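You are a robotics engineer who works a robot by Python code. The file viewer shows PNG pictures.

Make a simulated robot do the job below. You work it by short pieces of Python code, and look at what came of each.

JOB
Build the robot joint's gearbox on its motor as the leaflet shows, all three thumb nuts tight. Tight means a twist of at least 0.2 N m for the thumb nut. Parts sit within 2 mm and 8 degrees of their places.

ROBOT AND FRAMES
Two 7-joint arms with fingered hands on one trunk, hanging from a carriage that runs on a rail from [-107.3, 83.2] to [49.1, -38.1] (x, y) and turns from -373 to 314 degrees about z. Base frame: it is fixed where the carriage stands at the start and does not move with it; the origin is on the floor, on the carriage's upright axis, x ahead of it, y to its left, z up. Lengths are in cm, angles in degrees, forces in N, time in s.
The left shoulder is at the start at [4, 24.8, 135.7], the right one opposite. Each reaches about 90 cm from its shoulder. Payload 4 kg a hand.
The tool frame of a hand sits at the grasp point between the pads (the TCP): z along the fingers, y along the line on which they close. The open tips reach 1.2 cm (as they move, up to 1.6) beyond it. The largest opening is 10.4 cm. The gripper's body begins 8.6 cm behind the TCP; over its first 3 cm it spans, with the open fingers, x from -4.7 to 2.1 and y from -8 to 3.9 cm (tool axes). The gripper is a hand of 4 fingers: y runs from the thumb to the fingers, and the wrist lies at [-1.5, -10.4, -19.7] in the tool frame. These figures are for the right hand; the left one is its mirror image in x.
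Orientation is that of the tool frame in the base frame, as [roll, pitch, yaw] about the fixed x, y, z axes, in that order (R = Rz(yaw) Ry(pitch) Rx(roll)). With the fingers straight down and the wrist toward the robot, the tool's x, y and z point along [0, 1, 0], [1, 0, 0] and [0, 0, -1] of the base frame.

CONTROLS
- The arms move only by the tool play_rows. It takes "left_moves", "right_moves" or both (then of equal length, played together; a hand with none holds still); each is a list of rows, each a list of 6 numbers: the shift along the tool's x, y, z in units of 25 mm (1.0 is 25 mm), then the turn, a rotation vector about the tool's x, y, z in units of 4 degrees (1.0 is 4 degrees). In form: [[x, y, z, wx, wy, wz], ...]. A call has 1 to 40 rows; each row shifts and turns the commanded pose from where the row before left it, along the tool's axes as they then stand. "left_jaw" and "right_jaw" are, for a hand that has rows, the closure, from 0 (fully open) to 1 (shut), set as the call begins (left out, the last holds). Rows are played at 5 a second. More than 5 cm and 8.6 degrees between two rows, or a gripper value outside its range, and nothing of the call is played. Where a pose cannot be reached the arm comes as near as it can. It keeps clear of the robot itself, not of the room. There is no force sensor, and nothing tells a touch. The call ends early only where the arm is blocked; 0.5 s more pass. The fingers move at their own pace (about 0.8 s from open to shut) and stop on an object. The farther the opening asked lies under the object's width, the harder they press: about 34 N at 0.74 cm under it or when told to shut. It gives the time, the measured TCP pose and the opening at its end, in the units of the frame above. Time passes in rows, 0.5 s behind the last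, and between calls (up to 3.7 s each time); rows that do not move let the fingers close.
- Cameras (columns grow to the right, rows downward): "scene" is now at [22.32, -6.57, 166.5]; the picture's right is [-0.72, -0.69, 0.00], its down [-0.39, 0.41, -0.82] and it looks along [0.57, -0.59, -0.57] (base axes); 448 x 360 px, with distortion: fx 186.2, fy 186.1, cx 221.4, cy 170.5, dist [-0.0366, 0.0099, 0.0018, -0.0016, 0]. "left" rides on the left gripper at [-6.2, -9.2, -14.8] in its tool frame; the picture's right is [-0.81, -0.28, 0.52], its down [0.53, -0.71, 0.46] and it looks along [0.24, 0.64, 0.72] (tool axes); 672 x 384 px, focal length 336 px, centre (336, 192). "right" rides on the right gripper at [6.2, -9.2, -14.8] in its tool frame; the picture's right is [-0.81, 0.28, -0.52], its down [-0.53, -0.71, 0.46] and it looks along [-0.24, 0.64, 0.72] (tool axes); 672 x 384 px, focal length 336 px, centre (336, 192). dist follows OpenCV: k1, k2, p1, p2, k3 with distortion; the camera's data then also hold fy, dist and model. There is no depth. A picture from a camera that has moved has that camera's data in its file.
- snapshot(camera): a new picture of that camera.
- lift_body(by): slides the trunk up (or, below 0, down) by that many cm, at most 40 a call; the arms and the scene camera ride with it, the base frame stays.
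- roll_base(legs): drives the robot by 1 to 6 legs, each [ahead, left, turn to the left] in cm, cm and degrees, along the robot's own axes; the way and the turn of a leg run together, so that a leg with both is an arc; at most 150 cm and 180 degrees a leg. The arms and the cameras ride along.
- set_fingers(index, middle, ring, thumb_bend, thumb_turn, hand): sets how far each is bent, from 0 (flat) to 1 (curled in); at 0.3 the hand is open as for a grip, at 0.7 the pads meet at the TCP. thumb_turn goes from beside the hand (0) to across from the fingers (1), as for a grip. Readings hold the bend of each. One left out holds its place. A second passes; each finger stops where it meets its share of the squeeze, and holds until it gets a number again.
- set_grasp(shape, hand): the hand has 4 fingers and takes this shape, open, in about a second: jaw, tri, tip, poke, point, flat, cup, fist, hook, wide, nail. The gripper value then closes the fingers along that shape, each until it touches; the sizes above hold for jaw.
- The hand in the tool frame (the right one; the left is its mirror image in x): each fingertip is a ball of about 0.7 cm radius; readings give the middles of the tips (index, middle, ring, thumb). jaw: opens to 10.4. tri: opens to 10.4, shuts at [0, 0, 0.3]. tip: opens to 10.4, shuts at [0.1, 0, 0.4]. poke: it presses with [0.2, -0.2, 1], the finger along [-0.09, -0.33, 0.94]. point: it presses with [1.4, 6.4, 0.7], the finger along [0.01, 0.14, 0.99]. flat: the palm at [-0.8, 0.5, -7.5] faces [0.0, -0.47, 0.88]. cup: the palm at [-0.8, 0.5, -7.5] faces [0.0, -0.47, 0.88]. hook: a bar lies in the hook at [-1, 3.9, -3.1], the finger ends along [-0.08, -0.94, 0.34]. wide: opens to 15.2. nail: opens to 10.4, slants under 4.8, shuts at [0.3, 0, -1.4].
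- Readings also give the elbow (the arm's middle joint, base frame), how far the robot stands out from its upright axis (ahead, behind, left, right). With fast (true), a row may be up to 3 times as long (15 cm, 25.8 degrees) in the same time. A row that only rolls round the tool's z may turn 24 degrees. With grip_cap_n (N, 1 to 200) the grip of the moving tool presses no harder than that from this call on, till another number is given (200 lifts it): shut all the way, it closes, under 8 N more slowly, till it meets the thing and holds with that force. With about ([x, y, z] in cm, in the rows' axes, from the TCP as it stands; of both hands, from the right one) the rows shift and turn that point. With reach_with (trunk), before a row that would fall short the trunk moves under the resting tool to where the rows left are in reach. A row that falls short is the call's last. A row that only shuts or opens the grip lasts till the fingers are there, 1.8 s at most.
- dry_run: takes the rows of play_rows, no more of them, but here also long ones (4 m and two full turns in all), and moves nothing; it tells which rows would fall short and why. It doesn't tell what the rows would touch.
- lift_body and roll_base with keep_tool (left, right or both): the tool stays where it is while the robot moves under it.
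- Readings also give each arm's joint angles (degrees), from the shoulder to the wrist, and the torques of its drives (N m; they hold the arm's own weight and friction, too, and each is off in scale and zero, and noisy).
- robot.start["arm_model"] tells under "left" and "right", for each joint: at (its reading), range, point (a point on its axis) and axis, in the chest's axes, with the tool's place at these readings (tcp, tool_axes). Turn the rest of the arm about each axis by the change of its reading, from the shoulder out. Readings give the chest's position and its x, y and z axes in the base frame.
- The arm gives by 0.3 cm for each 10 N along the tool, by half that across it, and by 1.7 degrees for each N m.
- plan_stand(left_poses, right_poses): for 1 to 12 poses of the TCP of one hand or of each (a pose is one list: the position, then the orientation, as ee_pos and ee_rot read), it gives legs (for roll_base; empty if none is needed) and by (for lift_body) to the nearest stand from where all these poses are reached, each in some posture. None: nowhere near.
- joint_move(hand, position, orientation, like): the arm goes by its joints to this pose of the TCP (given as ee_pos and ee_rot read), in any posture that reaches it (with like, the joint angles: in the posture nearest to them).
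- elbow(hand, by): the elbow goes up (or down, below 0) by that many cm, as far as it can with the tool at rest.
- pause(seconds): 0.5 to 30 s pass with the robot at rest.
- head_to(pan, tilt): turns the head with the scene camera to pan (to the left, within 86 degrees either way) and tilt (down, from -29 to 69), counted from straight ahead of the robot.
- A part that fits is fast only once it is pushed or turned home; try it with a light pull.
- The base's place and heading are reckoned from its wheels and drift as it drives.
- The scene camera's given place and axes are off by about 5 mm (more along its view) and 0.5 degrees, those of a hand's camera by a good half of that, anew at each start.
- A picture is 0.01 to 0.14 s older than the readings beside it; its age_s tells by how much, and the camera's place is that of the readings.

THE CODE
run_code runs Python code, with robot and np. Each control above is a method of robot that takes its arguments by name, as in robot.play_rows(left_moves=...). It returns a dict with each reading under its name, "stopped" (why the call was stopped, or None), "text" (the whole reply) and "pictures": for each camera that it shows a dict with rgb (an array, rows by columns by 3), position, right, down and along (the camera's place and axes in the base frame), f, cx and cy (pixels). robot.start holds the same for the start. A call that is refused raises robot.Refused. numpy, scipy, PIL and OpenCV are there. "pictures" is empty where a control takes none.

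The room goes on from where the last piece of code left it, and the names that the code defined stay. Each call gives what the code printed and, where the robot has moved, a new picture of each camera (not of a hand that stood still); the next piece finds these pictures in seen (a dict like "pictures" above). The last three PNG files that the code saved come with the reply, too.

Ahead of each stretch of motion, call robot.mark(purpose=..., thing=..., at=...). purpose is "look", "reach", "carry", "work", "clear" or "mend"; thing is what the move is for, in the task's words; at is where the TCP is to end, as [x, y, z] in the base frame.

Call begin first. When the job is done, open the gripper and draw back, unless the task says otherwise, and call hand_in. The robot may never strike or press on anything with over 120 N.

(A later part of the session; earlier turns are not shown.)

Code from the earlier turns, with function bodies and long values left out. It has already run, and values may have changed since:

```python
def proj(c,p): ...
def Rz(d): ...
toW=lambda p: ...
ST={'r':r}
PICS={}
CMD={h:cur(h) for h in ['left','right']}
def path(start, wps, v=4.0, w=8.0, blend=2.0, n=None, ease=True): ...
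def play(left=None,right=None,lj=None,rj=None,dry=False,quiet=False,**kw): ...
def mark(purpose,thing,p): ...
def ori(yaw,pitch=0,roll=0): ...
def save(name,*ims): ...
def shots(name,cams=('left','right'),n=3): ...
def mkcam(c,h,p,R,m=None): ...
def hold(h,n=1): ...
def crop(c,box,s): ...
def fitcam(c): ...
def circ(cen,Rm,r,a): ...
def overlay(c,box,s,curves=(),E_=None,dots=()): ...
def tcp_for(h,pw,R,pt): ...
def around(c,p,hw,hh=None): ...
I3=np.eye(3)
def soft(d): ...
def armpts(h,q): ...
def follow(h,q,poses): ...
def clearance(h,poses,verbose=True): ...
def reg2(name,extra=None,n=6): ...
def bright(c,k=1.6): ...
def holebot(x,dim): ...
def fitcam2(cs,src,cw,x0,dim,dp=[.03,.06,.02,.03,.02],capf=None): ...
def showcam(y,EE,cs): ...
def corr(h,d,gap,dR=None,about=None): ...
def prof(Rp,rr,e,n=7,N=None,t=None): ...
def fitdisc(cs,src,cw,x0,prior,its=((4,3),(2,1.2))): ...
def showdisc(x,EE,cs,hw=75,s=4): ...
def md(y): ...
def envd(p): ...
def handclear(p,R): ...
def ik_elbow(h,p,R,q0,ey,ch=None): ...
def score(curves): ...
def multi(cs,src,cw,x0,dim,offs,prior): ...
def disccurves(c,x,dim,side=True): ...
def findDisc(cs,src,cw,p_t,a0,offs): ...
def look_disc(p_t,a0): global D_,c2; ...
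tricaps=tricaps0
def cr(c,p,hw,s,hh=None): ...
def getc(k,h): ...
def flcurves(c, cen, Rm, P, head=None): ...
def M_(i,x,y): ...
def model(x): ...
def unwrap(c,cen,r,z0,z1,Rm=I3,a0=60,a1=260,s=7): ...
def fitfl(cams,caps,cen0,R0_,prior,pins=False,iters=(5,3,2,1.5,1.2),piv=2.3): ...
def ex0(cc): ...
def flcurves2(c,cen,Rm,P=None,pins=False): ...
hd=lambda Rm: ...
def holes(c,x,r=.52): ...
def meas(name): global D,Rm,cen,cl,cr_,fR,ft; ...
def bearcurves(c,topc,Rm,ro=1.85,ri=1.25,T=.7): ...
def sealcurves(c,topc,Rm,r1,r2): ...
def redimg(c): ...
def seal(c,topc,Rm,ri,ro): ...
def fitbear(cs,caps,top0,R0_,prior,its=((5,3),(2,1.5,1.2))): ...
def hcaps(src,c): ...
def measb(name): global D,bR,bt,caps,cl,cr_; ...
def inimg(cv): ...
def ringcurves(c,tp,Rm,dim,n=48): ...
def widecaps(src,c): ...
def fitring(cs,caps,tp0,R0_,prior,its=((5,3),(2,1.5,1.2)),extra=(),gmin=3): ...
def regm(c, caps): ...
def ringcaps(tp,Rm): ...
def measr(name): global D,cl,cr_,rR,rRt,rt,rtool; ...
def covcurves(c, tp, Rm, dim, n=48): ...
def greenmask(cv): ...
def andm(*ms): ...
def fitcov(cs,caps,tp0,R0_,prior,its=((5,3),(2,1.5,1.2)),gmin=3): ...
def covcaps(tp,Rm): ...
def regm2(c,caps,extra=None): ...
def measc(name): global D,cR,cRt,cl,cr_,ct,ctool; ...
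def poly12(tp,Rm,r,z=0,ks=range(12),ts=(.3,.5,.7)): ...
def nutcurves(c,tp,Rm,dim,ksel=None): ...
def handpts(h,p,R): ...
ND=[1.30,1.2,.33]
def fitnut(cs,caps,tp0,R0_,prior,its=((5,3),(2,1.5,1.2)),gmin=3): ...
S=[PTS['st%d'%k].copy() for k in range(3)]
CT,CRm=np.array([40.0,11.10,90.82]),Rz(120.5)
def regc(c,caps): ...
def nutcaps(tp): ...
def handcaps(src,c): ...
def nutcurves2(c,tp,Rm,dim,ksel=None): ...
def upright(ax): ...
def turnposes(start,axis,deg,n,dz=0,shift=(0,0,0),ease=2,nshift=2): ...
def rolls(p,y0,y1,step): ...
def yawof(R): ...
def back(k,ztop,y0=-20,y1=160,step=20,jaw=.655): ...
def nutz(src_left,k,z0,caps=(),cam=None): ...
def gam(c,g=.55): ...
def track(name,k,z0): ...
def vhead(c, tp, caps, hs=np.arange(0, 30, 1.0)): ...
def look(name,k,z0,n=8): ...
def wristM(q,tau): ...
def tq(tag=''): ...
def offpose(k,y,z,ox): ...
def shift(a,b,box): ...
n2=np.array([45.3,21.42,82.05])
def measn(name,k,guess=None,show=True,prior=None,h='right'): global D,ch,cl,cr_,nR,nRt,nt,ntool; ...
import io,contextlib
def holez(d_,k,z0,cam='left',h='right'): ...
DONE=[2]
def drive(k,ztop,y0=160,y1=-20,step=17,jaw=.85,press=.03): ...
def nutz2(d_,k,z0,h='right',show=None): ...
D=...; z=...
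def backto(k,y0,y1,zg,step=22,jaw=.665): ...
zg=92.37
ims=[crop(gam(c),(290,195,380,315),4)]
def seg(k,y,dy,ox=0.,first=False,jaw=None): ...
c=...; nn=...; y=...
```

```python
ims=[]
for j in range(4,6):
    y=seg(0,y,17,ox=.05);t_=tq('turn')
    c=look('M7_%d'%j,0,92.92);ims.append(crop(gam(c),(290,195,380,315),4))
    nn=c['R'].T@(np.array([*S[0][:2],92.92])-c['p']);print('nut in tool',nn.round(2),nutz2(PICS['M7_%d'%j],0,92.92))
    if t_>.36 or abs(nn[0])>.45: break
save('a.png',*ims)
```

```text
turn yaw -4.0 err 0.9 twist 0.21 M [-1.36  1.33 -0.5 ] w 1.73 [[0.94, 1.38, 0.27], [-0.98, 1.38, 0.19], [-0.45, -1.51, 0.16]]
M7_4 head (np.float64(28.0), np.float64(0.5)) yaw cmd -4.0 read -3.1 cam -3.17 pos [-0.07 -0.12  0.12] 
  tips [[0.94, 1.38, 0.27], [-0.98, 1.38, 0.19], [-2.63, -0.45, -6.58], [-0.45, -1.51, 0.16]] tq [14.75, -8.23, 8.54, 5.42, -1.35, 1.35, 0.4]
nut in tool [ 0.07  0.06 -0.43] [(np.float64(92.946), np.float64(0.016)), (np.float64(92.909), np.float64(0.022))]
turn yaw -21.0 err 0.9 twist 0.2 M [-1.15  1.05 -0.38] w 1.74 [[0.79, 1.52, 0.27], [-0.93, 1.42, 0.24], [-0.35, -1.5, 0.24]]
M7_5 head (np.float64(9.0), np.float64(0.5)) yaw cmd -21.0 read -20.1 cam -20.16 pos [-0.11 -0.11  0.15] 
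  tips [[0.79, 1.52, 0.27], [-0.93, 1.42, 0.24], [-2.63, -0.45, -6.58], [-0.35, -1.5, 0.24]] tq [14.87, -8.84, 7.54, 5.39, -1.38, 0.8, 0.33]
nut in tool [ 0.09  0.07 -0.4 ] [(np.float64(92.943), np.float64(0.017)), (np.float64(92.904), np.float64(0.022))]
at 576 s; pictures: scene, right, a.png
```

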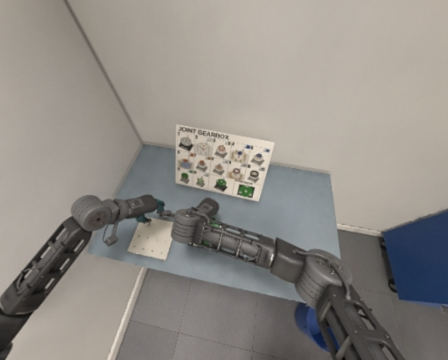

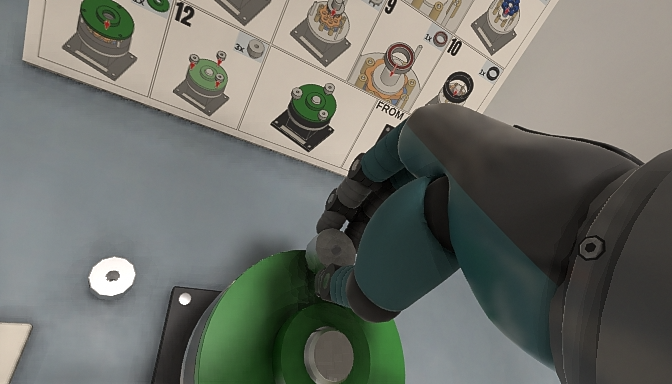

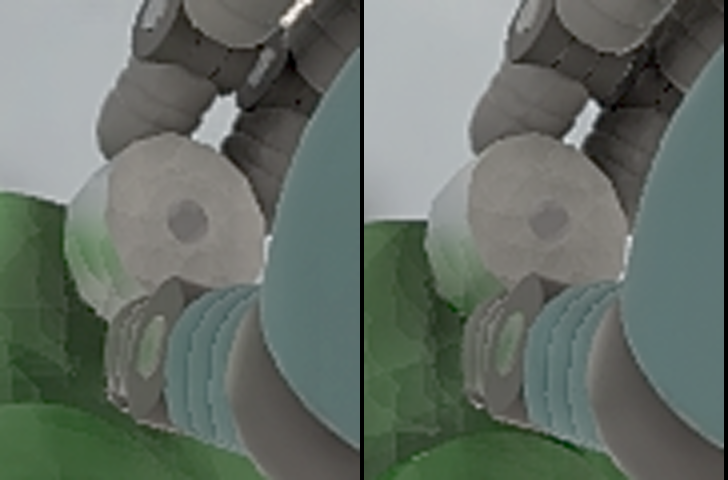

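```python
backto(0,-21,100,zg);tq('open')
c=look('M8',0,92.92);nn=c['R'].T@(np.array([*S[0][:2],92.92])-c['p']);print('nut in tool',nn.round(2))
ims=[crop(gam(c),(290,195,380,315),4)]
assert abs(nn[0])<.28 and nn[2]<-.25
y=100
for j in range(4):
    y=seg(0,y,24 if j==0 else 20,ox=.1,first=(j==0),jaw=.905 if j==0 else None);t_=tq('turn')
    c=look('M9_%d'%j,0,92.92);ims.append(crop(gam(c),(290,195,380,315),4))
    nn=c['R'].T@(np.array([*S[0][:2],92.92])-c['p']);print('nut in tool',nn.round(2))
    if t_>.36 or abs(nn[0])>.42: break
save('a.png',*ims)
```

```text
open yaw 100.0 err 0.2 twist 0.12 M [-0.64 -0.17  0.14] w 3.39 [[0.97, 2.39, 0.33], [-0.95, 2.5, 0.39], [-0.02, -2.49, 0.35]]
M8 head (np.float64(9.0), np.float64(0.31)) yaw cmd 100.0 read 100.2 cam 100.15 pos [0.04 0.1  0.2 ] 
  tips [[0.97, 2.39, 0.33], [-0.95, 2.5, 0.39], [-2.46, -0.74, -5.54], [-0.02, -2.49, 0.35]] tq [17.37, -2.73, 7.84, 3.05, 0.22, 0.6, 0.01]
nut in tool [ 0.06 -0.09 -0.35]
turn yaw 76.0 err 0.7 twist 0.07 M [-1.34  0.2  -0.05] w 1.39 [[1.11, 1.28, 0.27], [-0.86, 1.52, 0.25], [-0.41, -1.5, 0.18]]
M9_0 head (np.float64(8.0), np.float64(0.57)) yaw cmd 76.0 read 76.7 cam 76.66 pos [-0.   -0.09  0.09] 
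  tips [[1.11, 1.28, 0.27], [-0.86, 1.52, 0.25], [-2.62, -0.49, -6.54], [-0.41, -1.5, 0.18]] tq [16.53, -4.27, 9.47, 3.23, 0.15, 1.35, 0.08]
nut in tool [-0.08  0.09 -0.46]
turn yaw 56.0 err 0.6 twist 0.27 M [-1.47  0.72 -0.12] w 1.55 [[0.82, 1.48, 0.33], [-0.93, 1.38, 0.22], [-0.31, -1.62, 0.22]]
M9_1 head (np.float64(17.0), np.float64(0.44)) yaw cmd 56.0 read 56.6 cam 56.34 pos [ 0.1  -0.15  0.1 ] 
  tips [[0.82, 1.48, 0.33], [-0.93, 1.38, 0.22], [-2.53, -0.37, -6.58], [-0.31, -1.62, 0.22]] tq [15.96, -5.46, 9.73, 4.39, -0.01, 1.56, 0.34]
nut in tool [ 0.07  0.06 -0.45]
turn yaw 36.0 err 0.7 twist 0.32 M [-1.33  1.18 -0.32] w 1.48 [[0.91, 1.4, 0.47], [-0.82, 1.24, 0.25], [-0.43, -1.64, 0.16]]
M9_2 head (np.float64(13.0), np.float64(0.53)) yaw cmd 36.0 read 36.7 cam 36.33 pos [ 0.25 -0.29  0.09] 
  tips [[0.91, 1.4, 0.47], [-0.82, 1.24, 0.25], [-2.53, -0.37, -6.58], [-0.43, -1.64, 0.16]] tq [14.37, -7.65, 9.4, 6.29, -0.26, 1.64, 0.46]
nut in tool [ 0.28 -0.03 -0.46]
turn yaw 16.0 err 0.6 twist 0.4 M [-1.21  1.48 -0.4 ] w 1.48 [[0.91, 1.4, 0.47], [-0.82, 1.24, 0.25], [-0.43, -1.64, 0.16]]
M9_3 head (np.float64(27.0), np.float64(0.66)) yaw cmd 16.0 read 16.6 cam 16.52 pos [ 0.14 -0.34  0.08] 
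  tips [[0.91, 1.4, 0.47], [-0.82, 1.24, 0.25], [-2.53, -0.37, -6.58], [-0.43, -1.64, 0.16]] tq [14.68, -9.17, 8.98, 5.97, -0.69, 1.64, 0.57]
nut in tool [ 0.27 -0.04 -0.47]
at 584 s; pictures: scene, right, a.png
```

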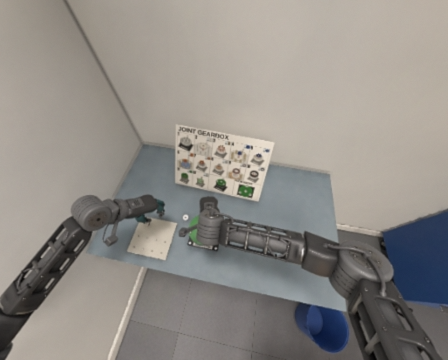

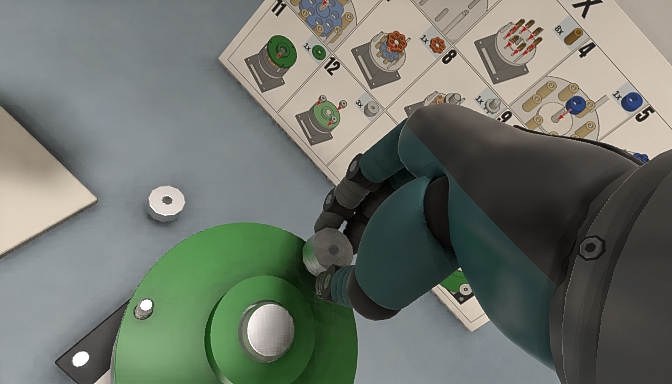

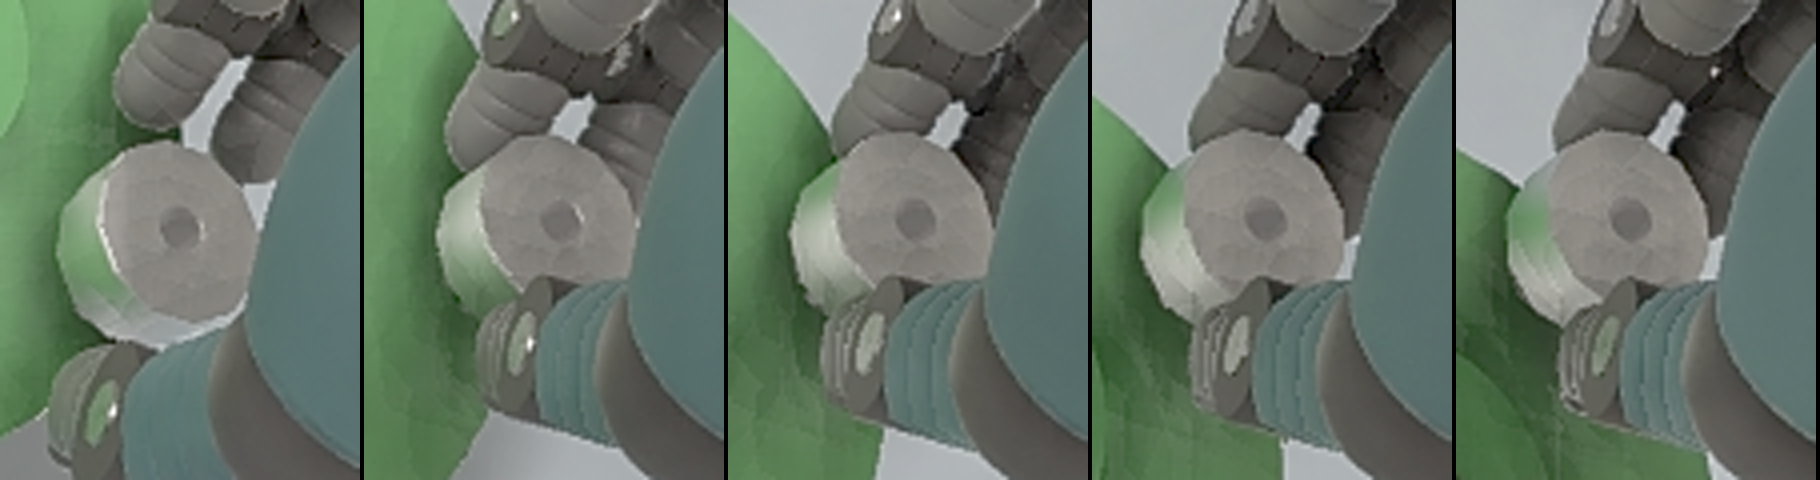

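```python
y=seg(0,y,15,ox=.2);t_=tq('turn')
c=look('M9_4',0,92.92);nn=c['R'].T@(np.array([*S[0][:2],92.92])-c['p']);print('nut in tool',nn.round(2),nutz2(PICS['M9_4'],0,92.92))
DONE=[2,0]
# waiting place for the right hand while the left one works on the last stud
RS=[(S[1]+[0,0,z],ori(y_)) for y_ in range(-140,41,20) for z in (.3,2.5)]
RP=[handpts('left',*s) for s in RS];RPp=np.vstack([a for a,b in RP]);RPr=np.concatenate([b for a,b in RP])
G=S[1]+[0,0,1];PP=np.vstack([circ(CT,I3,5.8,np.arange(0,360,30)),[S[1]+[0,0,2.6]]])
for p,yaw in [((46,-5,97),60),((44,-6,96),50),((48,-4,96),70),((50,-2,97),80),((52,0,97),90),((46,-8,96),60),((42,-8,95),45)]:
    p=np.array(p,float);c=mkcam(PICS['F0']['right'],'right',p,ori(yaw))
    v=c['position']-G;u=proj(c,PP);a,b=handpts('right',p,ori(yaw))
    gap=(np.linalg.norm(a[:,None]-RPp[None],axis=2)-b[:,None]-RPr[None]).min()
    print(p,yaw,u.min(0).round(),u.max(0).round(),proj(c,G).round(),'elev',np.degrees(np.arctan2(v[2],np.hypot(*v[:2]))).round(),'az',np.degrees(np.arctan2(v[1],v[0])).round(),'d',np.linalg.norm(v).round(1),'gap',gap.round(1))
```

```text
turn yaw 1.0 err 0.6 twist 0.42 M [-1.16  1.81 -0.56] w 1.39 [[0.91, 1.38, 0.32], [-0.84, 1.25, 0.25], [-0.65, -1.52, 0.25]]
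M9_4 head (np.float64(19.0), np.float64(0.73)) yaw cmd 1.0 read 1.6 cam 1.55 pos [ 0.02 -0.45  0.08] 
  tips [[0.91, 1.38, 0.32], [-0.84, 1.25, 0.25], [-2.53, -0.37, -6.58], [-0.65, -1.52, 0.25]] tq [14.26, -10.46, 8.52, 6.1, -1.05, 1.8, 0.64]
nut in tool [ 0.25 -0.01 -0.47] [(np.float64(92.939), np.float64(0.015)), (np.float64(92.904), np.float64(0.021))]
[46. -5. 97.] 60 [112.  -6.] [267. 144.] [[169.  12.]] elev 36.0 az -93.0 d 32.1 gap 9.4
[44. -6. 96.] 50 [ 96. -25.] [259. 135.] [[146.  -4.]] elev 36.0 az -100.0 d 31.0 gap 8.4
[48. -4. 96.] 70 [128. -14.] [279. 138.] [[194.   5.]] elev 34.0 az -87.0 d 32.0 gap 10.6
[50. -2. 97.] 80 [129.   7.] [277. 152.] [[207.  24.]] elev 36.0 az -79.0 d 32.5 gap 10.7
[52.  0. 97.] 90 [130.  12.] [279. 152.] [[219.  28.]] elev 36.0 az -72.0 d 32.6 gap 10.4
[46. -8. 96.] 60 [118. -42.] [268. 105.] [[173. -23.]] elev 32.0 az -93.0 d 34.0 gap 12.3
[42. -8. 95.] 45 [101. -53.] [263. 107.] [[144. -31.]] elev 33.0 az -104.0 d 31.7 gap 9.7
at 585 s; pictures: scene, right
```

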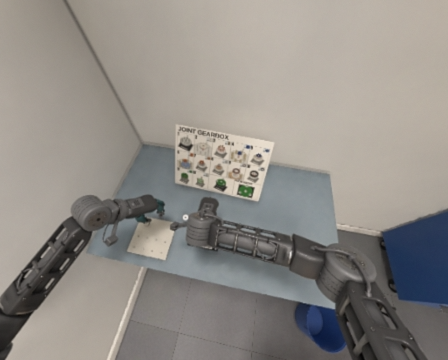

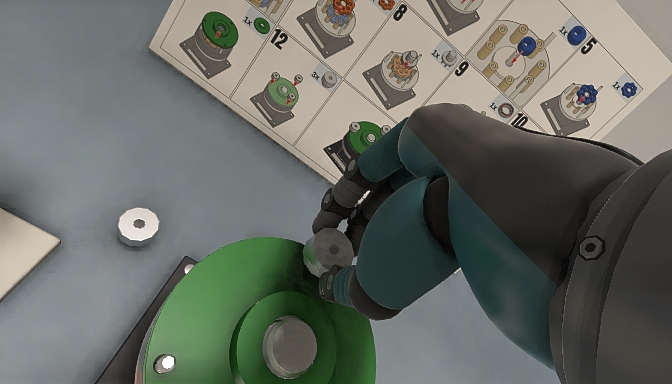

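```python
p0,R0_=CMD['right']
mark('clear','thumb nut',p0+[0,0,3])
play(right=[(p0,R0_),(p0+[0,0,.6],R0_)],rj=.665,quiet=True)
Rn=ori(-32.3);pn=tcp_for('left',n2-[0,0,.6],Rn,[0,-.05,.38])
Rp=path(CMD['right'],[(p0+[0,0,2.5],R0_,1.5),((46.5,-.5,98),ori(62))],v=3,w=8)
Lp=[CMD['left']]*4+path(CMD['left'],[(pn+[0,1,9],Rn),(pn+[0,0,4],Rn),(pn+[0,0,1.7],Rn,2)],v=2.8)
clearance('left',Lp);clearance('right',Rp)
g=[]
for i in range(max(len(Lp),len(Rp))):
    a,b=handpts('left',*Lp[min(i,len(Lp)-1)]);a2,b2=handpts('right',*Rp[min(i,len(Rp)-1)]);g.append((np.linalg.norm(a[:,None]-a2[None],axis=2)-b[:,None]-b2[None]).min().round(1))
print(g);assert min(g)>3
mark('reach','thumb nut',pn)
play(left=Lp,right=Rp,lj=.63)
D=shots('P1',n=5);cl=fitcam(D['left']);print(D['left']['tips'].tolist(),toW(ST['r']['left_elbow']))
nt,nR,ME,s,sd=fitnut([cl],tricaps(D['left'],cl),n2,Rz(12.7),[.3,.3,.03,.2,.2,5]);print(nt,hd(nR),sd,cl['R'].T@(nt-cl['p']))
print(ST['r']['left_joint torques'])
save('a.png',overlay(cl,around(cl,nt,90),4,[k[1] for k in nutcurves(cl,nt,nR,ND)],[e for m,e in ME]))
```

```text
ik err 0.01 max elbow y 47.0 max wrist y 36.4 end q [ -6.  27. -16. 103.  34. -54. -16.]
ik err 0.01 max elbow y -25.2 max wrist y 9.6 end q [ 73.  37. -99. 107.  61. -40.  17.]
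[np.float64(6.8), np.float64(7.5), np.float64(9.3), np.float64(11.9), np.float64(14.7), np.float64(14.5), np.float64(14.0), np.float64(13.6), np.float64(13.5), np.float64(13.9), np.float64(14.3), np.float64(14.9), np.float64(15.4), np.float64(15.6)]
left at [45.39 21.67 83.52] err [-0.11  0.3   0.09] rot err [-0.02 -0.22 -0.2 ] w 3.72 q [-6.0, 27.8, -15.4, 103.6, 34.4, -53.3, -15.9]
right at [46.57 -0.48 98.25] err [0.07 0.02 0.25] rot err [-0.05 -0.31  0.3 ] w 3.59 q [73.9, 37.0, -99.5, 106.7, 61.2, -39.8, 16.7]
[[-0.89, 2.59, 0.36], [0.95, 2.65, 0.4], [2.52, -0.8, -5.55], [0.0, -2.67, 0.24]] [  3.8   39.38 106.42]
[45.27 21.47 82.08] 11.737700564448174 [0.02 0.01 0.03 0.2  0.19 2.28] [-0.28 -0.01  1.53]
[8.61, 4.41, 4.7, 7.67, 0.27, 0.51, -0.03]
at 590 s; pictures: scene, right, left, a.png
```

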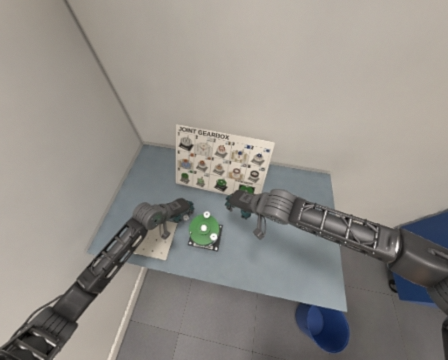

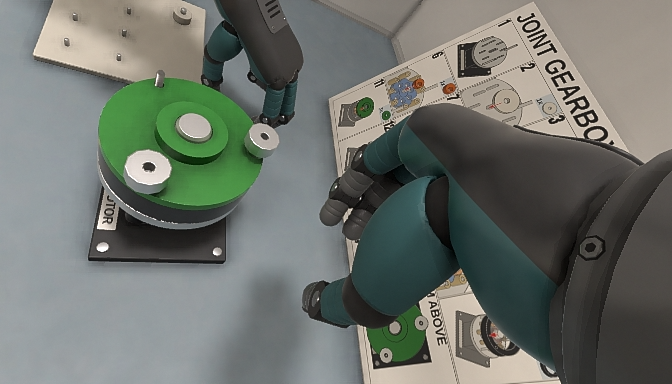

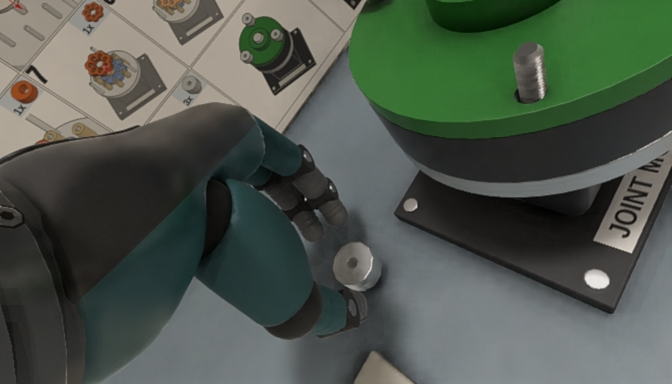

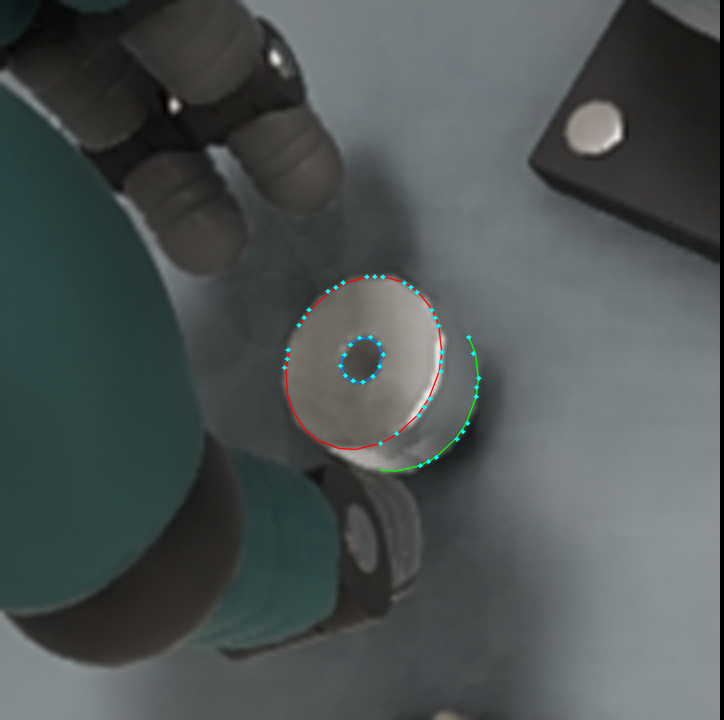

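```python
d=cl['p']+cl['R']@[0,-.05,.38]-(nt-[0,0,.6]);print(d)
tgt=CMD['left'][0]-soft(d)
play(left=path(CMD['left'],[(tgt,Rn)],v=.8))
play(left=hold('left',2),lj=.835,grip_cap_n=200,quiet=True);print(ST['r']['left_gripper_width'],ST['r']['left_fingertips'])
D=shots('P2',('left',),n=5);cl=fitcam(D['left'])
nt,nR,ME,s,sd=fitnut([cl],tricaps(D['left'],cl),nt,nR,[.3,.3,.05,2,2,8],gmin=2);print(nt,nR[:,2],hd(nR),sd)
ntool=cl['R'].T@(nt-cl['p']);nRt=cl['R'].T@nR;print(ntool)
Rs=ori(30)
pt=S[1]+[0,0,2.5]-Rs@ntool-[-.12,.15,.1]
p0=CMD['left'][0]
Lp=path(CMD['left'],[(p0+[0,.2,3],Rn,2),(p0+[-1,.3,11.5],ori(-22)),(pt+[2.5,2,1.3],ori(10)),(pt+[0,0,.7],ori(28)),(pt,Rs,1)],v=3,w=7.5)
clearance('left',Lp)
a2,b2=handpts('right',*CMD['right'])
for y_ in (30,0,-30,-60,-90,-120,-150):
    a,b=handpts('left',S[1]+[0,0,1],ori(y_));print(y_,(np.linalg.norm(a[:,None]-a2[None],axis=2)-b[:,None]-b2[None]).min().round(1),end=' | ')
TT=Lp+rolls(S[1]+[0,0,1],30,-150,14);clearance('left',TT)
play(left=TT,dry=True)
save('a.png',overlay(cl,around(cl,nt,90),4,[k[1] for k in nutcurves(cl,nt,nR,ND)],[e for m,e in ME]))
```

```text
[0.11 0.26 1.75]
left at [45.23 21.38 81.8 ] err [-0.2   0.2   0.12] rot err [-0.11 -0.17 -0.2 ] w 3.72 q [-5.9, 26.9, -16.4, 101.0, 33.8, -50.9, -16.7]
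1.93 [[-0.89, 1.45, 0.36], [0.87, 1.49, 0.36], [2.49, -0.54, -6.36], [-0.03, -1.9, 0.32]]
[45.24 21.45 82.11] [-0.03  0.01  1.  ] 10.918343942829257 [0.04 0.01 0.05 0.92 0.67 2.67]
[ 0.11  0.   -0.28]
ik err 0.01 max elbow y 39.3 max wrist y 28.1 end q [-19.  -0. -25. 129. -36. -86.  46.]
30 7.4 | 0 11.0 | -30 9.2 | -60 8.3 | -90 8.8 | -120 9.4 | -150 9.8 | ik err 0.01 max elbow y 46.8 max wrist y 28.1 end q [  31.   36.  -49.   98.   82. -103. -102.]
every row is in reach
left fingertips at the last pose, as now bent (base frame): [[79.8, -42.6, 92.8], [79.6, -44.3, 92.8], [81.4, -46.3, 99.5], [83.1, -44.0, 92.9]]
at 593 s; pictures: scene, left, a.png
```

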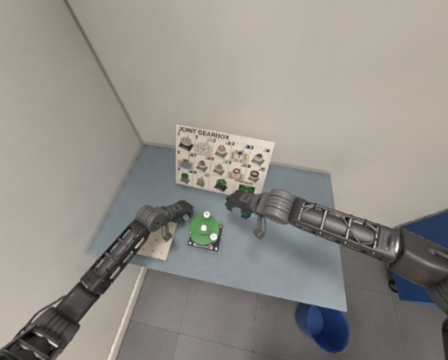

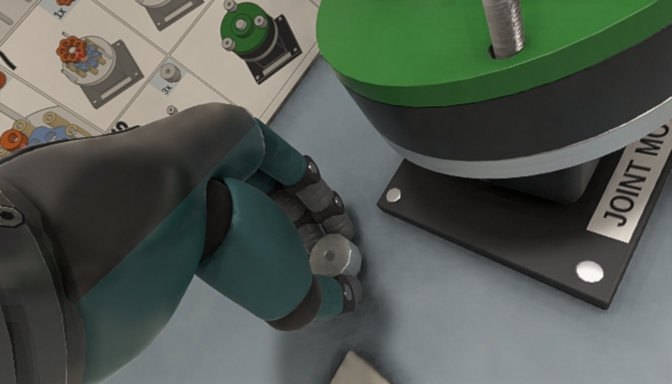

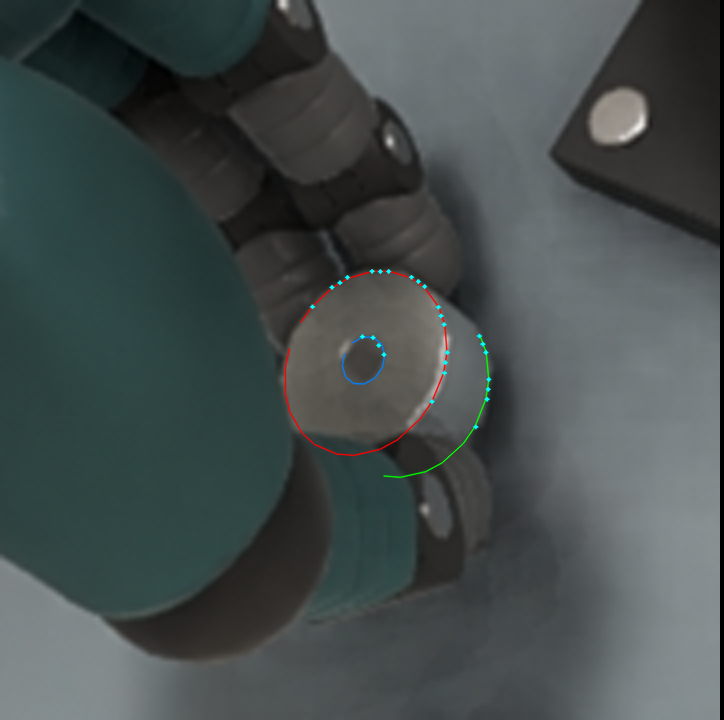

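```python
mark('carry','thumb nut',pt)
play(left=Lp);print(ST['r']['left_joint torques'])
measn('P3',1,h='left')
```

```text
left at [37.34 15.4  94.52] err [-0.19  0.13  0.31] rot err [-0.   0.  -0.3] w 1.68 q [-12.4, 12.8, -30.9, 129.2, -28.3, -93.3, 57.0]
[5.24, -1.96, 1.33, 8.25, -0.42, 0.34, 0.04]
[[-0.91, 1.36, 0.37], [0.88, 1.51, 0.43], [-0.03, -1.9, 0.32]]
reg left [ 0.12  0.01  0.04 -0.13  0.19 -0.01] inl 119 / 151 off [-0.11  0.21  0.29]
reg right [ 0.03  0.04  0.05 -0.1   0.16 -0.12] inl 168 / 189 off [0.19 0.09 0.27]
top [37.32 15.56 94.76] axis [-0.01 -0.01  1.  ] head 12.4 tool [ 0.13 -0.05 -0.26] sd [0.01 0.02 0.02 0.44 0.83 2.39] bottom-stud [-0.03  0.06  0.62]
at 596 s; pictures: scene, left, a.png
```

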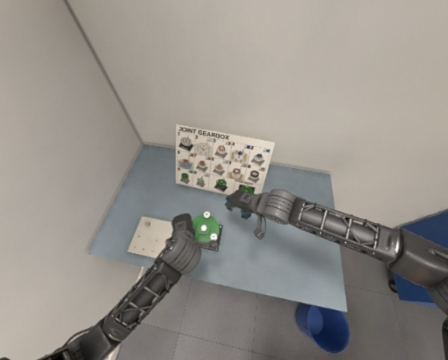

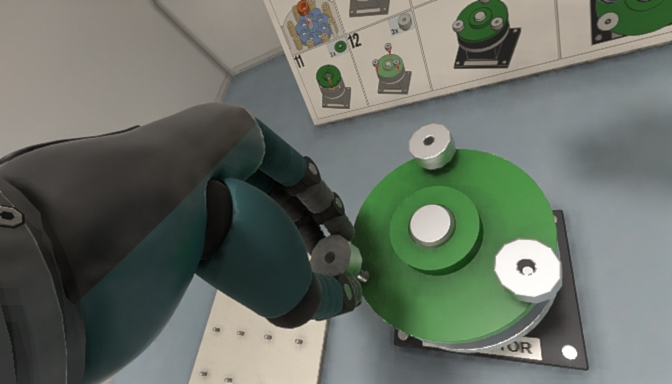

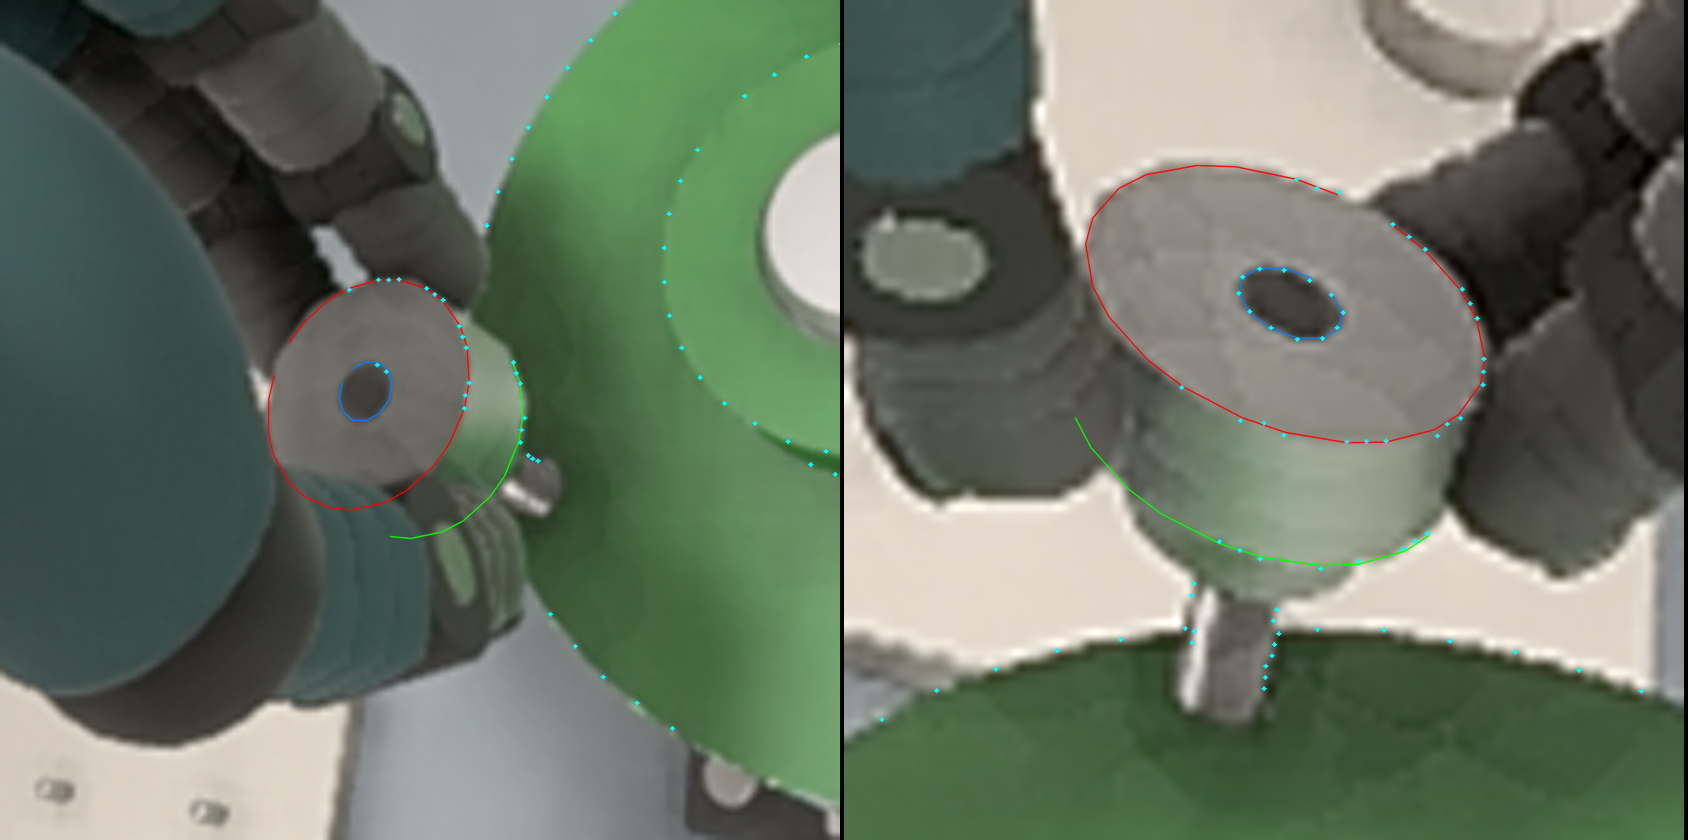

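```python
nb=nt-2.05*nR[:,2];d=nb-S[1]
a=corr('left',d,.12);b=corr('left',d,-.8)
play(left=path(CMD['left'],[a,b],v=.25,w=1.5));print(ST['r']['left_joint torques'],toW(ST['r']['left_elbow']))
measn('P4',1,h='left')
q0=np.array(ST['r']['left_joint angles']);ys=np.arange(30,-161,-10)
F_=follow('left',q0,[(S[1]+[0,0,1],ori(y_)) for y_ in ys])
for y_,f in list(zip(ys,F_))[::2]: print(y_,round(f[1],2),f[0].round(),armpts('left',f[0])[0][3].round(1))
```

```text
left at [37.37 15.43 93.02] err [-0.18  0.18  0.23] rot err [-0.04 -0.14  0.3 ] w 1.82 q [-13.2, 12.9, -30.7, 127.3, -28.7, -91.1, 58.5]
[4.08, -0.88, 1.22, 7.01, -0.31, 0.12, -0.01] [ -0.46  30.51 103.89]
[[-0.91, 1.36, 0.37], [0.88, 1.51, 0.43], [-0.03, -1.9, 0.32]]
reg left [ 0.04 -0.02 -0.03 -0.15  0.22  0.  ] inl 116 / 144 off [-0.12  0.24  0.24]
reg right [ 0.05  0.04  0.06 -0.13  0.12 -0.05] inl 151 / 165 off [0.21 0.07 0.27]
top [37.34 15.53 93.35] axis [-0.02  0.01  1.  ] head 11.6 tool [ 0.08 -0.06 -0.32] sd [0.01 0.02 0.02 0.45 0.86 2.27] bottom-stud [ 0.01 -0.   -0.79]
30 0.0 [-13.  13. -31. 128. -29. -91.  58.] [ -0.8  30.7 103.9]
10 0.0 [-14.  22. -29. 131. -14. -81.  46.] [ -0.7  36.  105.3]
-10 0.0 [-12.  33. -28. 132.   3. -72.  33.] [  0.6  41.2 107.6]
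-30 0.0 [ -8.  43. -28. 130.  22. -62.  17.] [  3.1  45.8 110.6]
-50 0.0 [ -1.  50. -32. 126.  43. -55.  -4.] [  6.3  48.9 113.7]
-70 0.0 [  9.  53. -38. 121.  63. -56. -29.] [  9.5  49.9 115.4]
-90 0.0 [ 16.  52. -42. 115.  77. -64. -52.] [ 12.3  49.1 115.4]
-110 0.0 [ 24.  48. -46. 108.  84. -76. -71.] [ 15.3  47.4 115. ]
-130 0.0 [ 30.  43. -50. 102.  87. -88. -87.] [ 18.4  45.4 114.7]
-150 0.0 [  36.   39.  -56.   98.   86.  -98. -101.] [ 21.1  43.2 114.8]
at 598 s; pictures: scene, left, a.png
```

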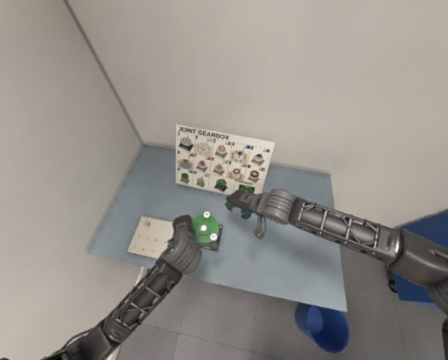

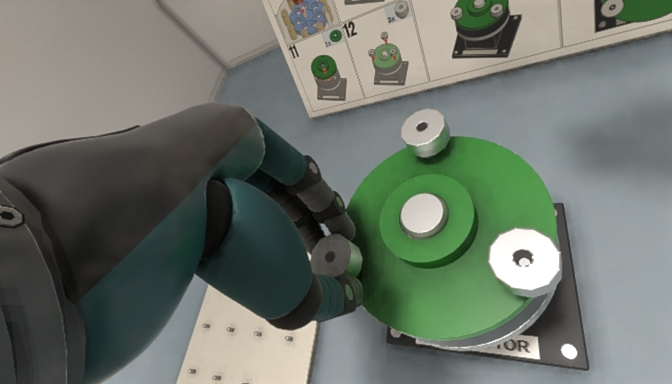

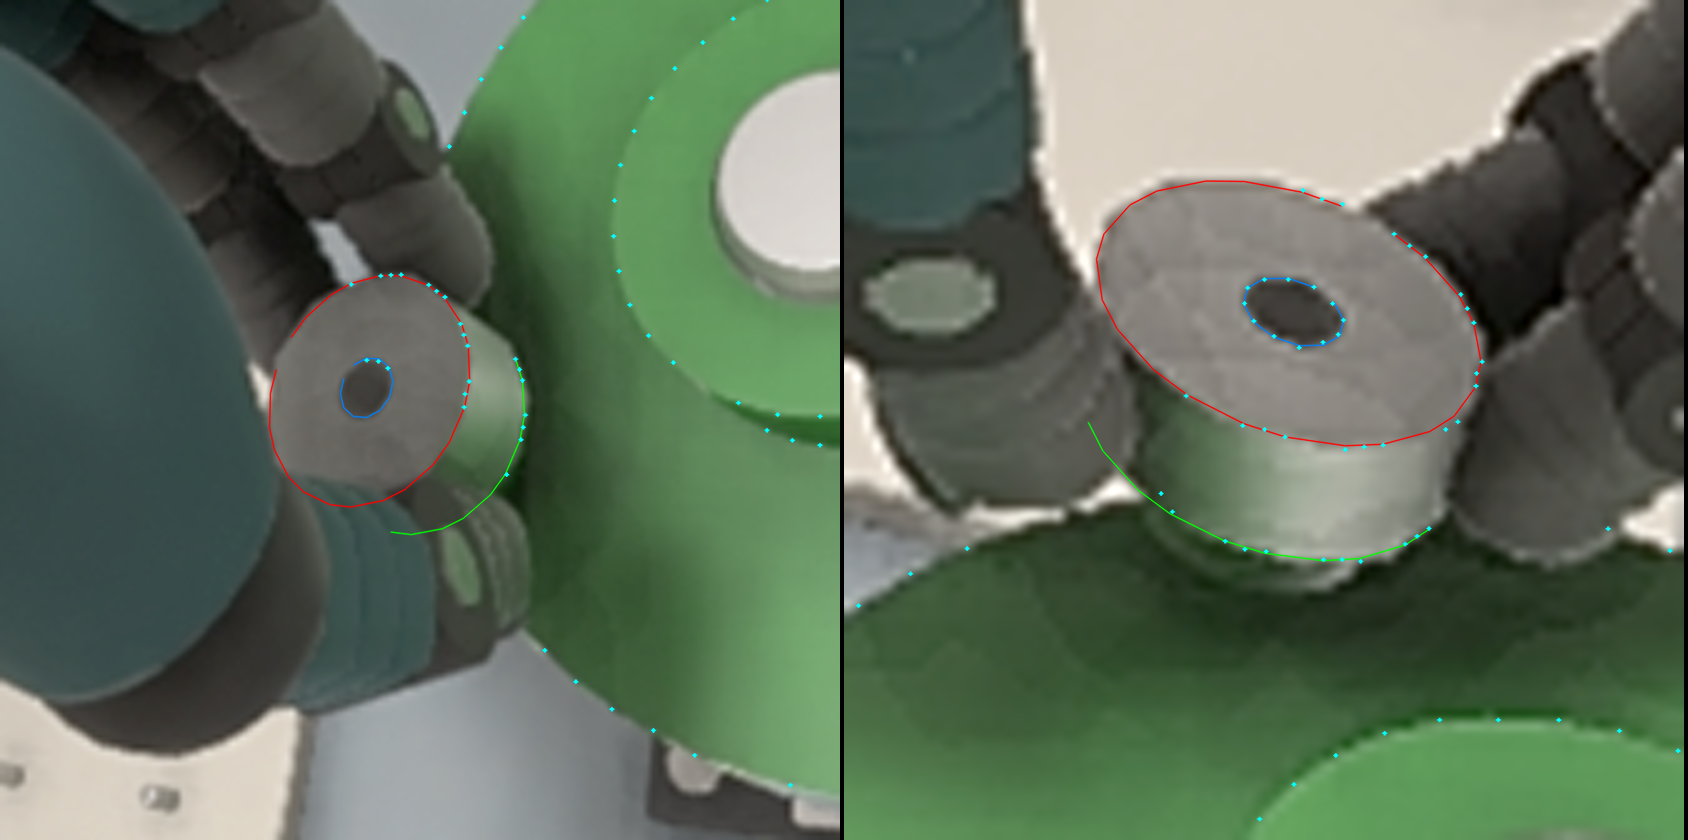

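```python
print([l for l in ST['r']['text'].split('\n') if 'stands out' in l])
RS=[(S[1]+[0,0,z],ori(y_)) for y_ in range(-20,161,20) for z in (.3,1.5)]+[(S[2]+[0,0,.5],ori(y_)) for y_ in (0,40,80)]
RP=[handpts('right',*s) for s in RS];RPp=np.vstack([a for a,b in RP]);RPr=np.concatenate([b for a,b in RP])
G=S[1]+[0,0,1];PP=circ(CT,I3,5.8,np.arange(0,360,30));res=[]
for x_ in (40,44,48,52):
  for y_ in (24,27,30,33):
    for z_ in (92,96,100):
      for yaw in (-75,-60,-45,-30,-15):
        p=np.array([x_,y_,z_],float);a,b=handpts('left',p,ori(yaw))
        gap=(np.linalg.norm(a[:,None]-RPp[None],axis=2)-b[:,None]-RPr[None]).min()
        if gap<3: continue
        c=mkcam(PICS['F0']['left'],'left',p,ori(yaw));u=proj(c,G)[0]
        F_=follow('left',q0,path(CMD['left'],[(CMD['left'][0]+[0,0,3],ori(30)),(p,ori(yaw))],v=6,w=20))
        ey=max(armpts('left',f[0])[0][3][1] for f in F_)
        res.append((round(ey,1),x_,y_,z_,yaw,round(gap,1),u.round().tolist(),round(max(f[1] for f in F_),2)))
res.sort()
print(len(res))
for r_ in res[:8]: print(r_)
for r_ in [r_ for r_ in res if 8<r_[6][1]<376 and r_[6][0]<660][:15]: print('vis',r_)
qr=np.array(ST['r']['right_joint angles'])
F_=follow('right',qr,path(CMD['right'],[(S[1]+[0,0,3],ori(160))])+rolls(S[1]+[0,0,1],160,-20,20))
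for f in F_[-11::2]: print(round(f[1],2),f[0].round(),armpts('right',f[0])[0][3].round(1))
```

```text
['stands out: [52.2, 9.4, 37.6, 48.8]']
128
(np.float64(42.3), 48, 24, 100, -15, np.float64(3.6), [658.0, 335.0], np.float64(0.01))
(np.float64(42.4), 52, 27, 100, -15, np.float64(4.5), [846.0, 372.0], np.float64(0.02))
(np.float64(43.0), 52, 27, 96, -15, np.float64(3.0), [929.0, 362.0], np.float64(0.01))
(np.float64(43.3), 52, 24, 100, -30, np.float64(4.7), [758.0, 305.0], np.float64(0.01))
(np.float64(43.9), 48, 27, 100, -15, np.float64(3.7), [710.0, 290.0], np.float64(0.02))
(np.float64(43.9), 52, 24, 96, -30, np.float64(3.0), [805.0, 279.0], np.float64(0.02))
(np.float64(43.9), 52, 30, 100, -15, np.float64(7.0), [914.0, 316.0], np.float64(0.02))
(np.float64(44.5), 52, 30, 96, -15, np.float64(5.5), [1020.0, 288.0], np.float64(0.01))
vis (np.float64(42.3), 48, 24, 100, -15, np.float64(3.6), [658.0, 335.0], np.float64(0.01))
vis (np.float64(45.0), 48, 24, 100, -30, np.float64(3.3), [638.0, 259.0], np.float64(0.01))
vis (np.float64(45.7), 52, 24, 100, -60, np.float64(4.8), [639.0, 148.0], np.float64(0.0))
vis (np.float64(46.0), 52, 24, 96, -60, np.float64(6.7), [650.0, 102.0], np.float64(0.0))
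vis (np.float64(46.3), 52, 24, 100, -75, np.float64(3.9), [572.0, 112.0], np.float64(0.0))
vis (np.float64(46.6), 52, 24, 96, -75, np.float64(6.2), [571.0, 67.0], np.float64(0.0))
vis (np.float64(46.9), 48, 24, 100, -45, np.float64(3.5), [601.0, 200.0], np.float64(0.02))
vis (np.float64(47.0), 52, 27, 100, -60, np.float64(6.9), [627.0, 107.0], np.float64(0.0))
vis (np.float64(47.2), 52, 27, 96, -60, np.float64(8.0), [636.0, 58.0], np.float64(0.0))
vis (np.float64(47.4), 52, 27, 100, -75, np.float64(6.0), [553.0, 82.0], np.float64(0.0))
vis (np.float64(47.7), 52, 27, 96, -75, np.float64(8.0), [549.0, 37.0], np.float64(0.0))
vis (np.float64(48.1), 48, 24, 96, -60, np.float64(3.2), [552.0, 121.0], np.float64(0.0))
vis (np.float64(48.1), 52, 30, 100, -60, np.float64(9.4), [617.0, 72.0], np.float64(0.01))
vis (np.float64(48.2), 52, 30, 96, -60, np.float64(9.9), [623.0, 20.0], np.float64(0.01))
vis (np.float64(48.3), 48, 24, 96, -75, np.float64(3.6), [498.0, 99.0], np.float64(0.0))
0.01 [ 69.  -7. -97.  60. 112. -79. -98.] [ 33.6 -17.6 124.1]
0.0 [ 68.   3. -99.  74. 107. -57. -70.] [ 34.  -23.4 123. ]
0.0 [  76.    9. -111.   92.   75.  -31.   -2.] [ 35.2 -27.2 126.7]
0.0 [  64.   11. -103.  101.   29.  -56.   59.] [ 32.8 -27.8 120.8]
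0.02 [ 54.   2. -97.  97.  16. -87.  90.] [ 30.  -22.8 116.2]
0.0 [  47.   -7.  -92.   87.   13. -105.  109.] [ 27.3 -17.6 114.1]
at 598 s; pictures: none, as the robot has not moved
```

```python
p0,R0_=CMD['left']
mark('work','thumb nut',p0)
axc=p0+R0_@np.array([ntool[0],ntool[1],0])
play(left=turnposes((p0,R0_),axc,-48,7,dz=-.05,shift=(0,0,-.08),ease=1))
p0,R0_=CMD['left'];pl=np.array([51,25,98.])
mark('clear','thumb nut',pl)
play(left=[(p0,R0_),(p0+[0,0,.6],R0_)],lj=.64,quiet=True)
Lp=path(CMD['left'],[(p0+[0,0,3],R0_,2),(pl,ori(-60))],v=3.2)
clearance('left',Lp)
play(left=Lp);print(toW(ST['r']['left_elbow']),[l for l in ST['r']['text'].split('\n') if 'stands out' in l],toW(ST['r']['right_elbow']))
mark('reach','thumb nut',S[1]+[0,0,1])
ST['r']=robot.elbow(hand='right',by=-12);print(toW(ST['r']['right_elbow']),ST['r']['right_joint angles'])
pg=np.array([*S[1][:2],93.05])
Rp=path(CMD['right'],[((41,10,97),ori(125)),(pg+[0,0,2.2],ori(158)),(pg,ori(160),1.2)],v=3,w=8)
clearance('right',Rp)
F_=follow('right',np.array(ST['r']['right_joint angles']),Rp+rolls(pg,160,-20,20))
for f in F_[-11::2]: print(round(f[1],2),f[0].round(),armpts('right',f[0])[0][3].round(1))
D=shots('P5',n=5)
with contextlib.redirect_stdout(io.StringIO()): cs=[regc(D[h],sum([nutcaps(S[j]+[0,0,z_]) for j,z_ in ((0,.83),(2,.83),(1,1.25))],[]))[0] for h in ('left','right')]
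o=max([fitnut(cs,[],np.array([*S[1][:2],93.33]),Rz(a),[.2,.2,.3,3,3,8],gmin=2) for a in (0,10,20)],key=lambda o:o[3]);print(o[0],o[1][:,2])
save('a.png',D['left']['rgb'],D['right']['rgb'])
```

```text
left at [37.56 15.35 92.87] err [0.07 0.16 0.21] rot err [-0.06 -0.19  0.3 ] w 1.77 q [-11.1, 36.8, -28.0, 131.2, 9.3, -67.1, 27.7]
ik err 0.01 max elbow y 48.8 max wrist y 34.8 end q [ 21.  49. -27. 101.  74. -66. -37.]
left at [50.91 25.05 98.21] err [-0.09  0.05  0.21] rot err [-0.14  0.04 -0.1 ] w 3.63 q [20.2, 48.4, -26.4, 101.4, 73.6, -66.5, -37.2]
[ 14.12  48.49 115.43] ['stands out: [56.5, 9.4, 56.4, 48.8]'] [ 30.27 -42.07 127.71]
[ 24.4  -40.41 115.66] [42.8, 33.2, -63.8, 106.7, 52.7, -59.8, -0.5]
ik err 0.02 max elbow y -16.9 max wrist y 13.4 end q [ 56.  -9. -80.  56.  91. -88. -98.]
0.0 [ 56.  -9. -80.  56.  91. -88. -98.] [ 30.4 -16.9 118.6]
0.0 [ 52.   2. -78.  73.  85. -72. -68.] [ 29.8 -23.1 116.1]
0.0 [ 47.  12. -79.  92.  58. -56. -17.] [ 27.9 -28.4 114. ]
0.0 [ 36.  10. -77. 101.  19. -66.  32.] [ 23.7 -27.7 110. ]
0.02 [ 27.  -0. -74.  97.  -7. -89.  65.] [ 19.4 -21.7 107.2]
0.0 [  23.  -11.  -71.   86.  -20. -104.   86.] [ 17.  -15.7 107.3]
[37.34 15.54 93.31] [-0.01 -0.03  1.  ]
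at 606 s; pictures: scene, left, a.png
```

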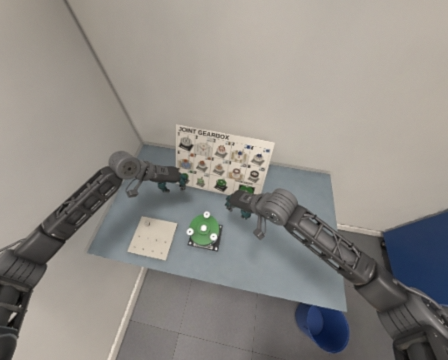

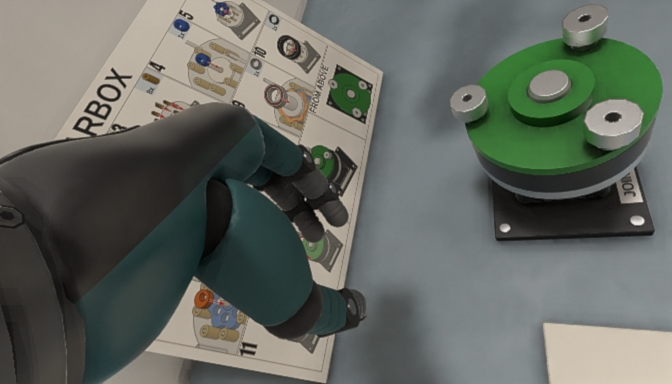

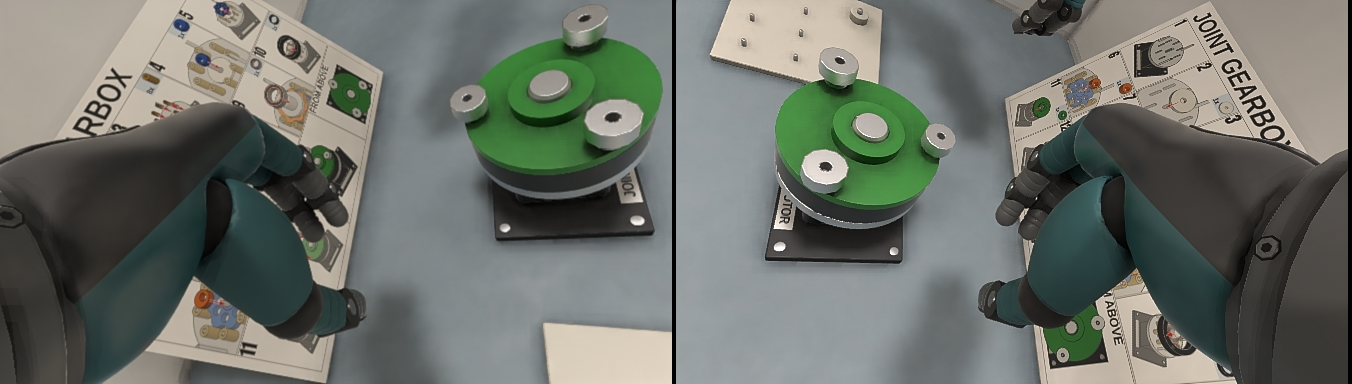

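```python
play(right=Rp,rj=.655)
mark('work','thumb nut',S[1]+[0,0,.6])
z=93.33
for i in range(0,4):
    if i: back(1,z,step=22)
    r=drive(1,z,press=.15 if i==0 else .05);t_=tq('%d t=%.0f'%(i,ST['r']['clock']))
    D=shots('P6_%d'%i,n=6);o=nutz2(D,1,z-.05);zp=z;z=o[0][0];print('   z',o,holez(D,1,z),np.round(r['right_joint angles']))
    if t_>.18 or z<92.97 or abs(zp-z-.05)>.09: break
nutz2(D,1,z,show='a.png')
```

```text
right at [37.24 15.64 93.26] err [-0.12  0.12  0.21] rot err [0.03 0.09 0.6 ] w 3.59 q [59.8, -8.2, -85.7, 57.0, 97.3, -85.3, -98.7]
0 t=613 yaw -20.0 err 0.4 twist -0.01 M [-0.27 -0.53  0.18] w 1.87 [[0.86, 1.33, 0.29], [-0.87, 1.43, 0.39], [0.11, -1.81, 0.35]]
   z [(np.float64(93.254), np.float64(0.022)), (np.float64(93.266), np.float64(0.026))] [93.25 -0.02  0.33  0.01] [  38.   -8.  -84.   87.    0. -106.  100.]
1 t=621 yaw -20.0 err 0.3 twist 0.05 M [-1.03 -0.6   0.33] w 1.77 [[0.91, 1.49, 0.45], [-1.02, 1.67, 0.3], [-0.09, -1.69, 0.29]]
   z [(np.float64(93.198), np.float64(0.021)), (np.float64(93.227), np.float64(0.023))] [93.19 -0.02  0.33  0.01] [  41.   -7.  -86.   87.    4. -106.  103.]
2 t=629 yaw -20.0 err 0.5 twist -0.05 M [-0.47 -0.16 -0.05] w 1.84 [[0.96, 1.35, 0.37], [-0.92, 1.49, 0.45], [0.02, -1.68, 0.36]]
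   z [(np.float64(93.161), np.float64(0.021)), (np.float64(93.152), np.float64(0.024))] [93.15 -0.02  0.33  0.01] [  41.   -7.  -87.   87.    5. -106.  103.]
3 t=636 yaw -20.0 err 0.7 twist -0.01 M [-0.57  0.4  -0.29] w 1.88 [[0.96, 1.45, 0.29], [-0.9, 1.49, 0.27], [-0.09, -1.63, 0.19]]
   z [(np.float64(93.124), np.float64(0.021)), (np.float64(93.116), np.float64(0.023))] [93.11 -0.02  0.33  0.01] [  41.   -7.  -87.   87.    5. -106.  103.]
at 636 s; pictures: scene, right, a.png
```

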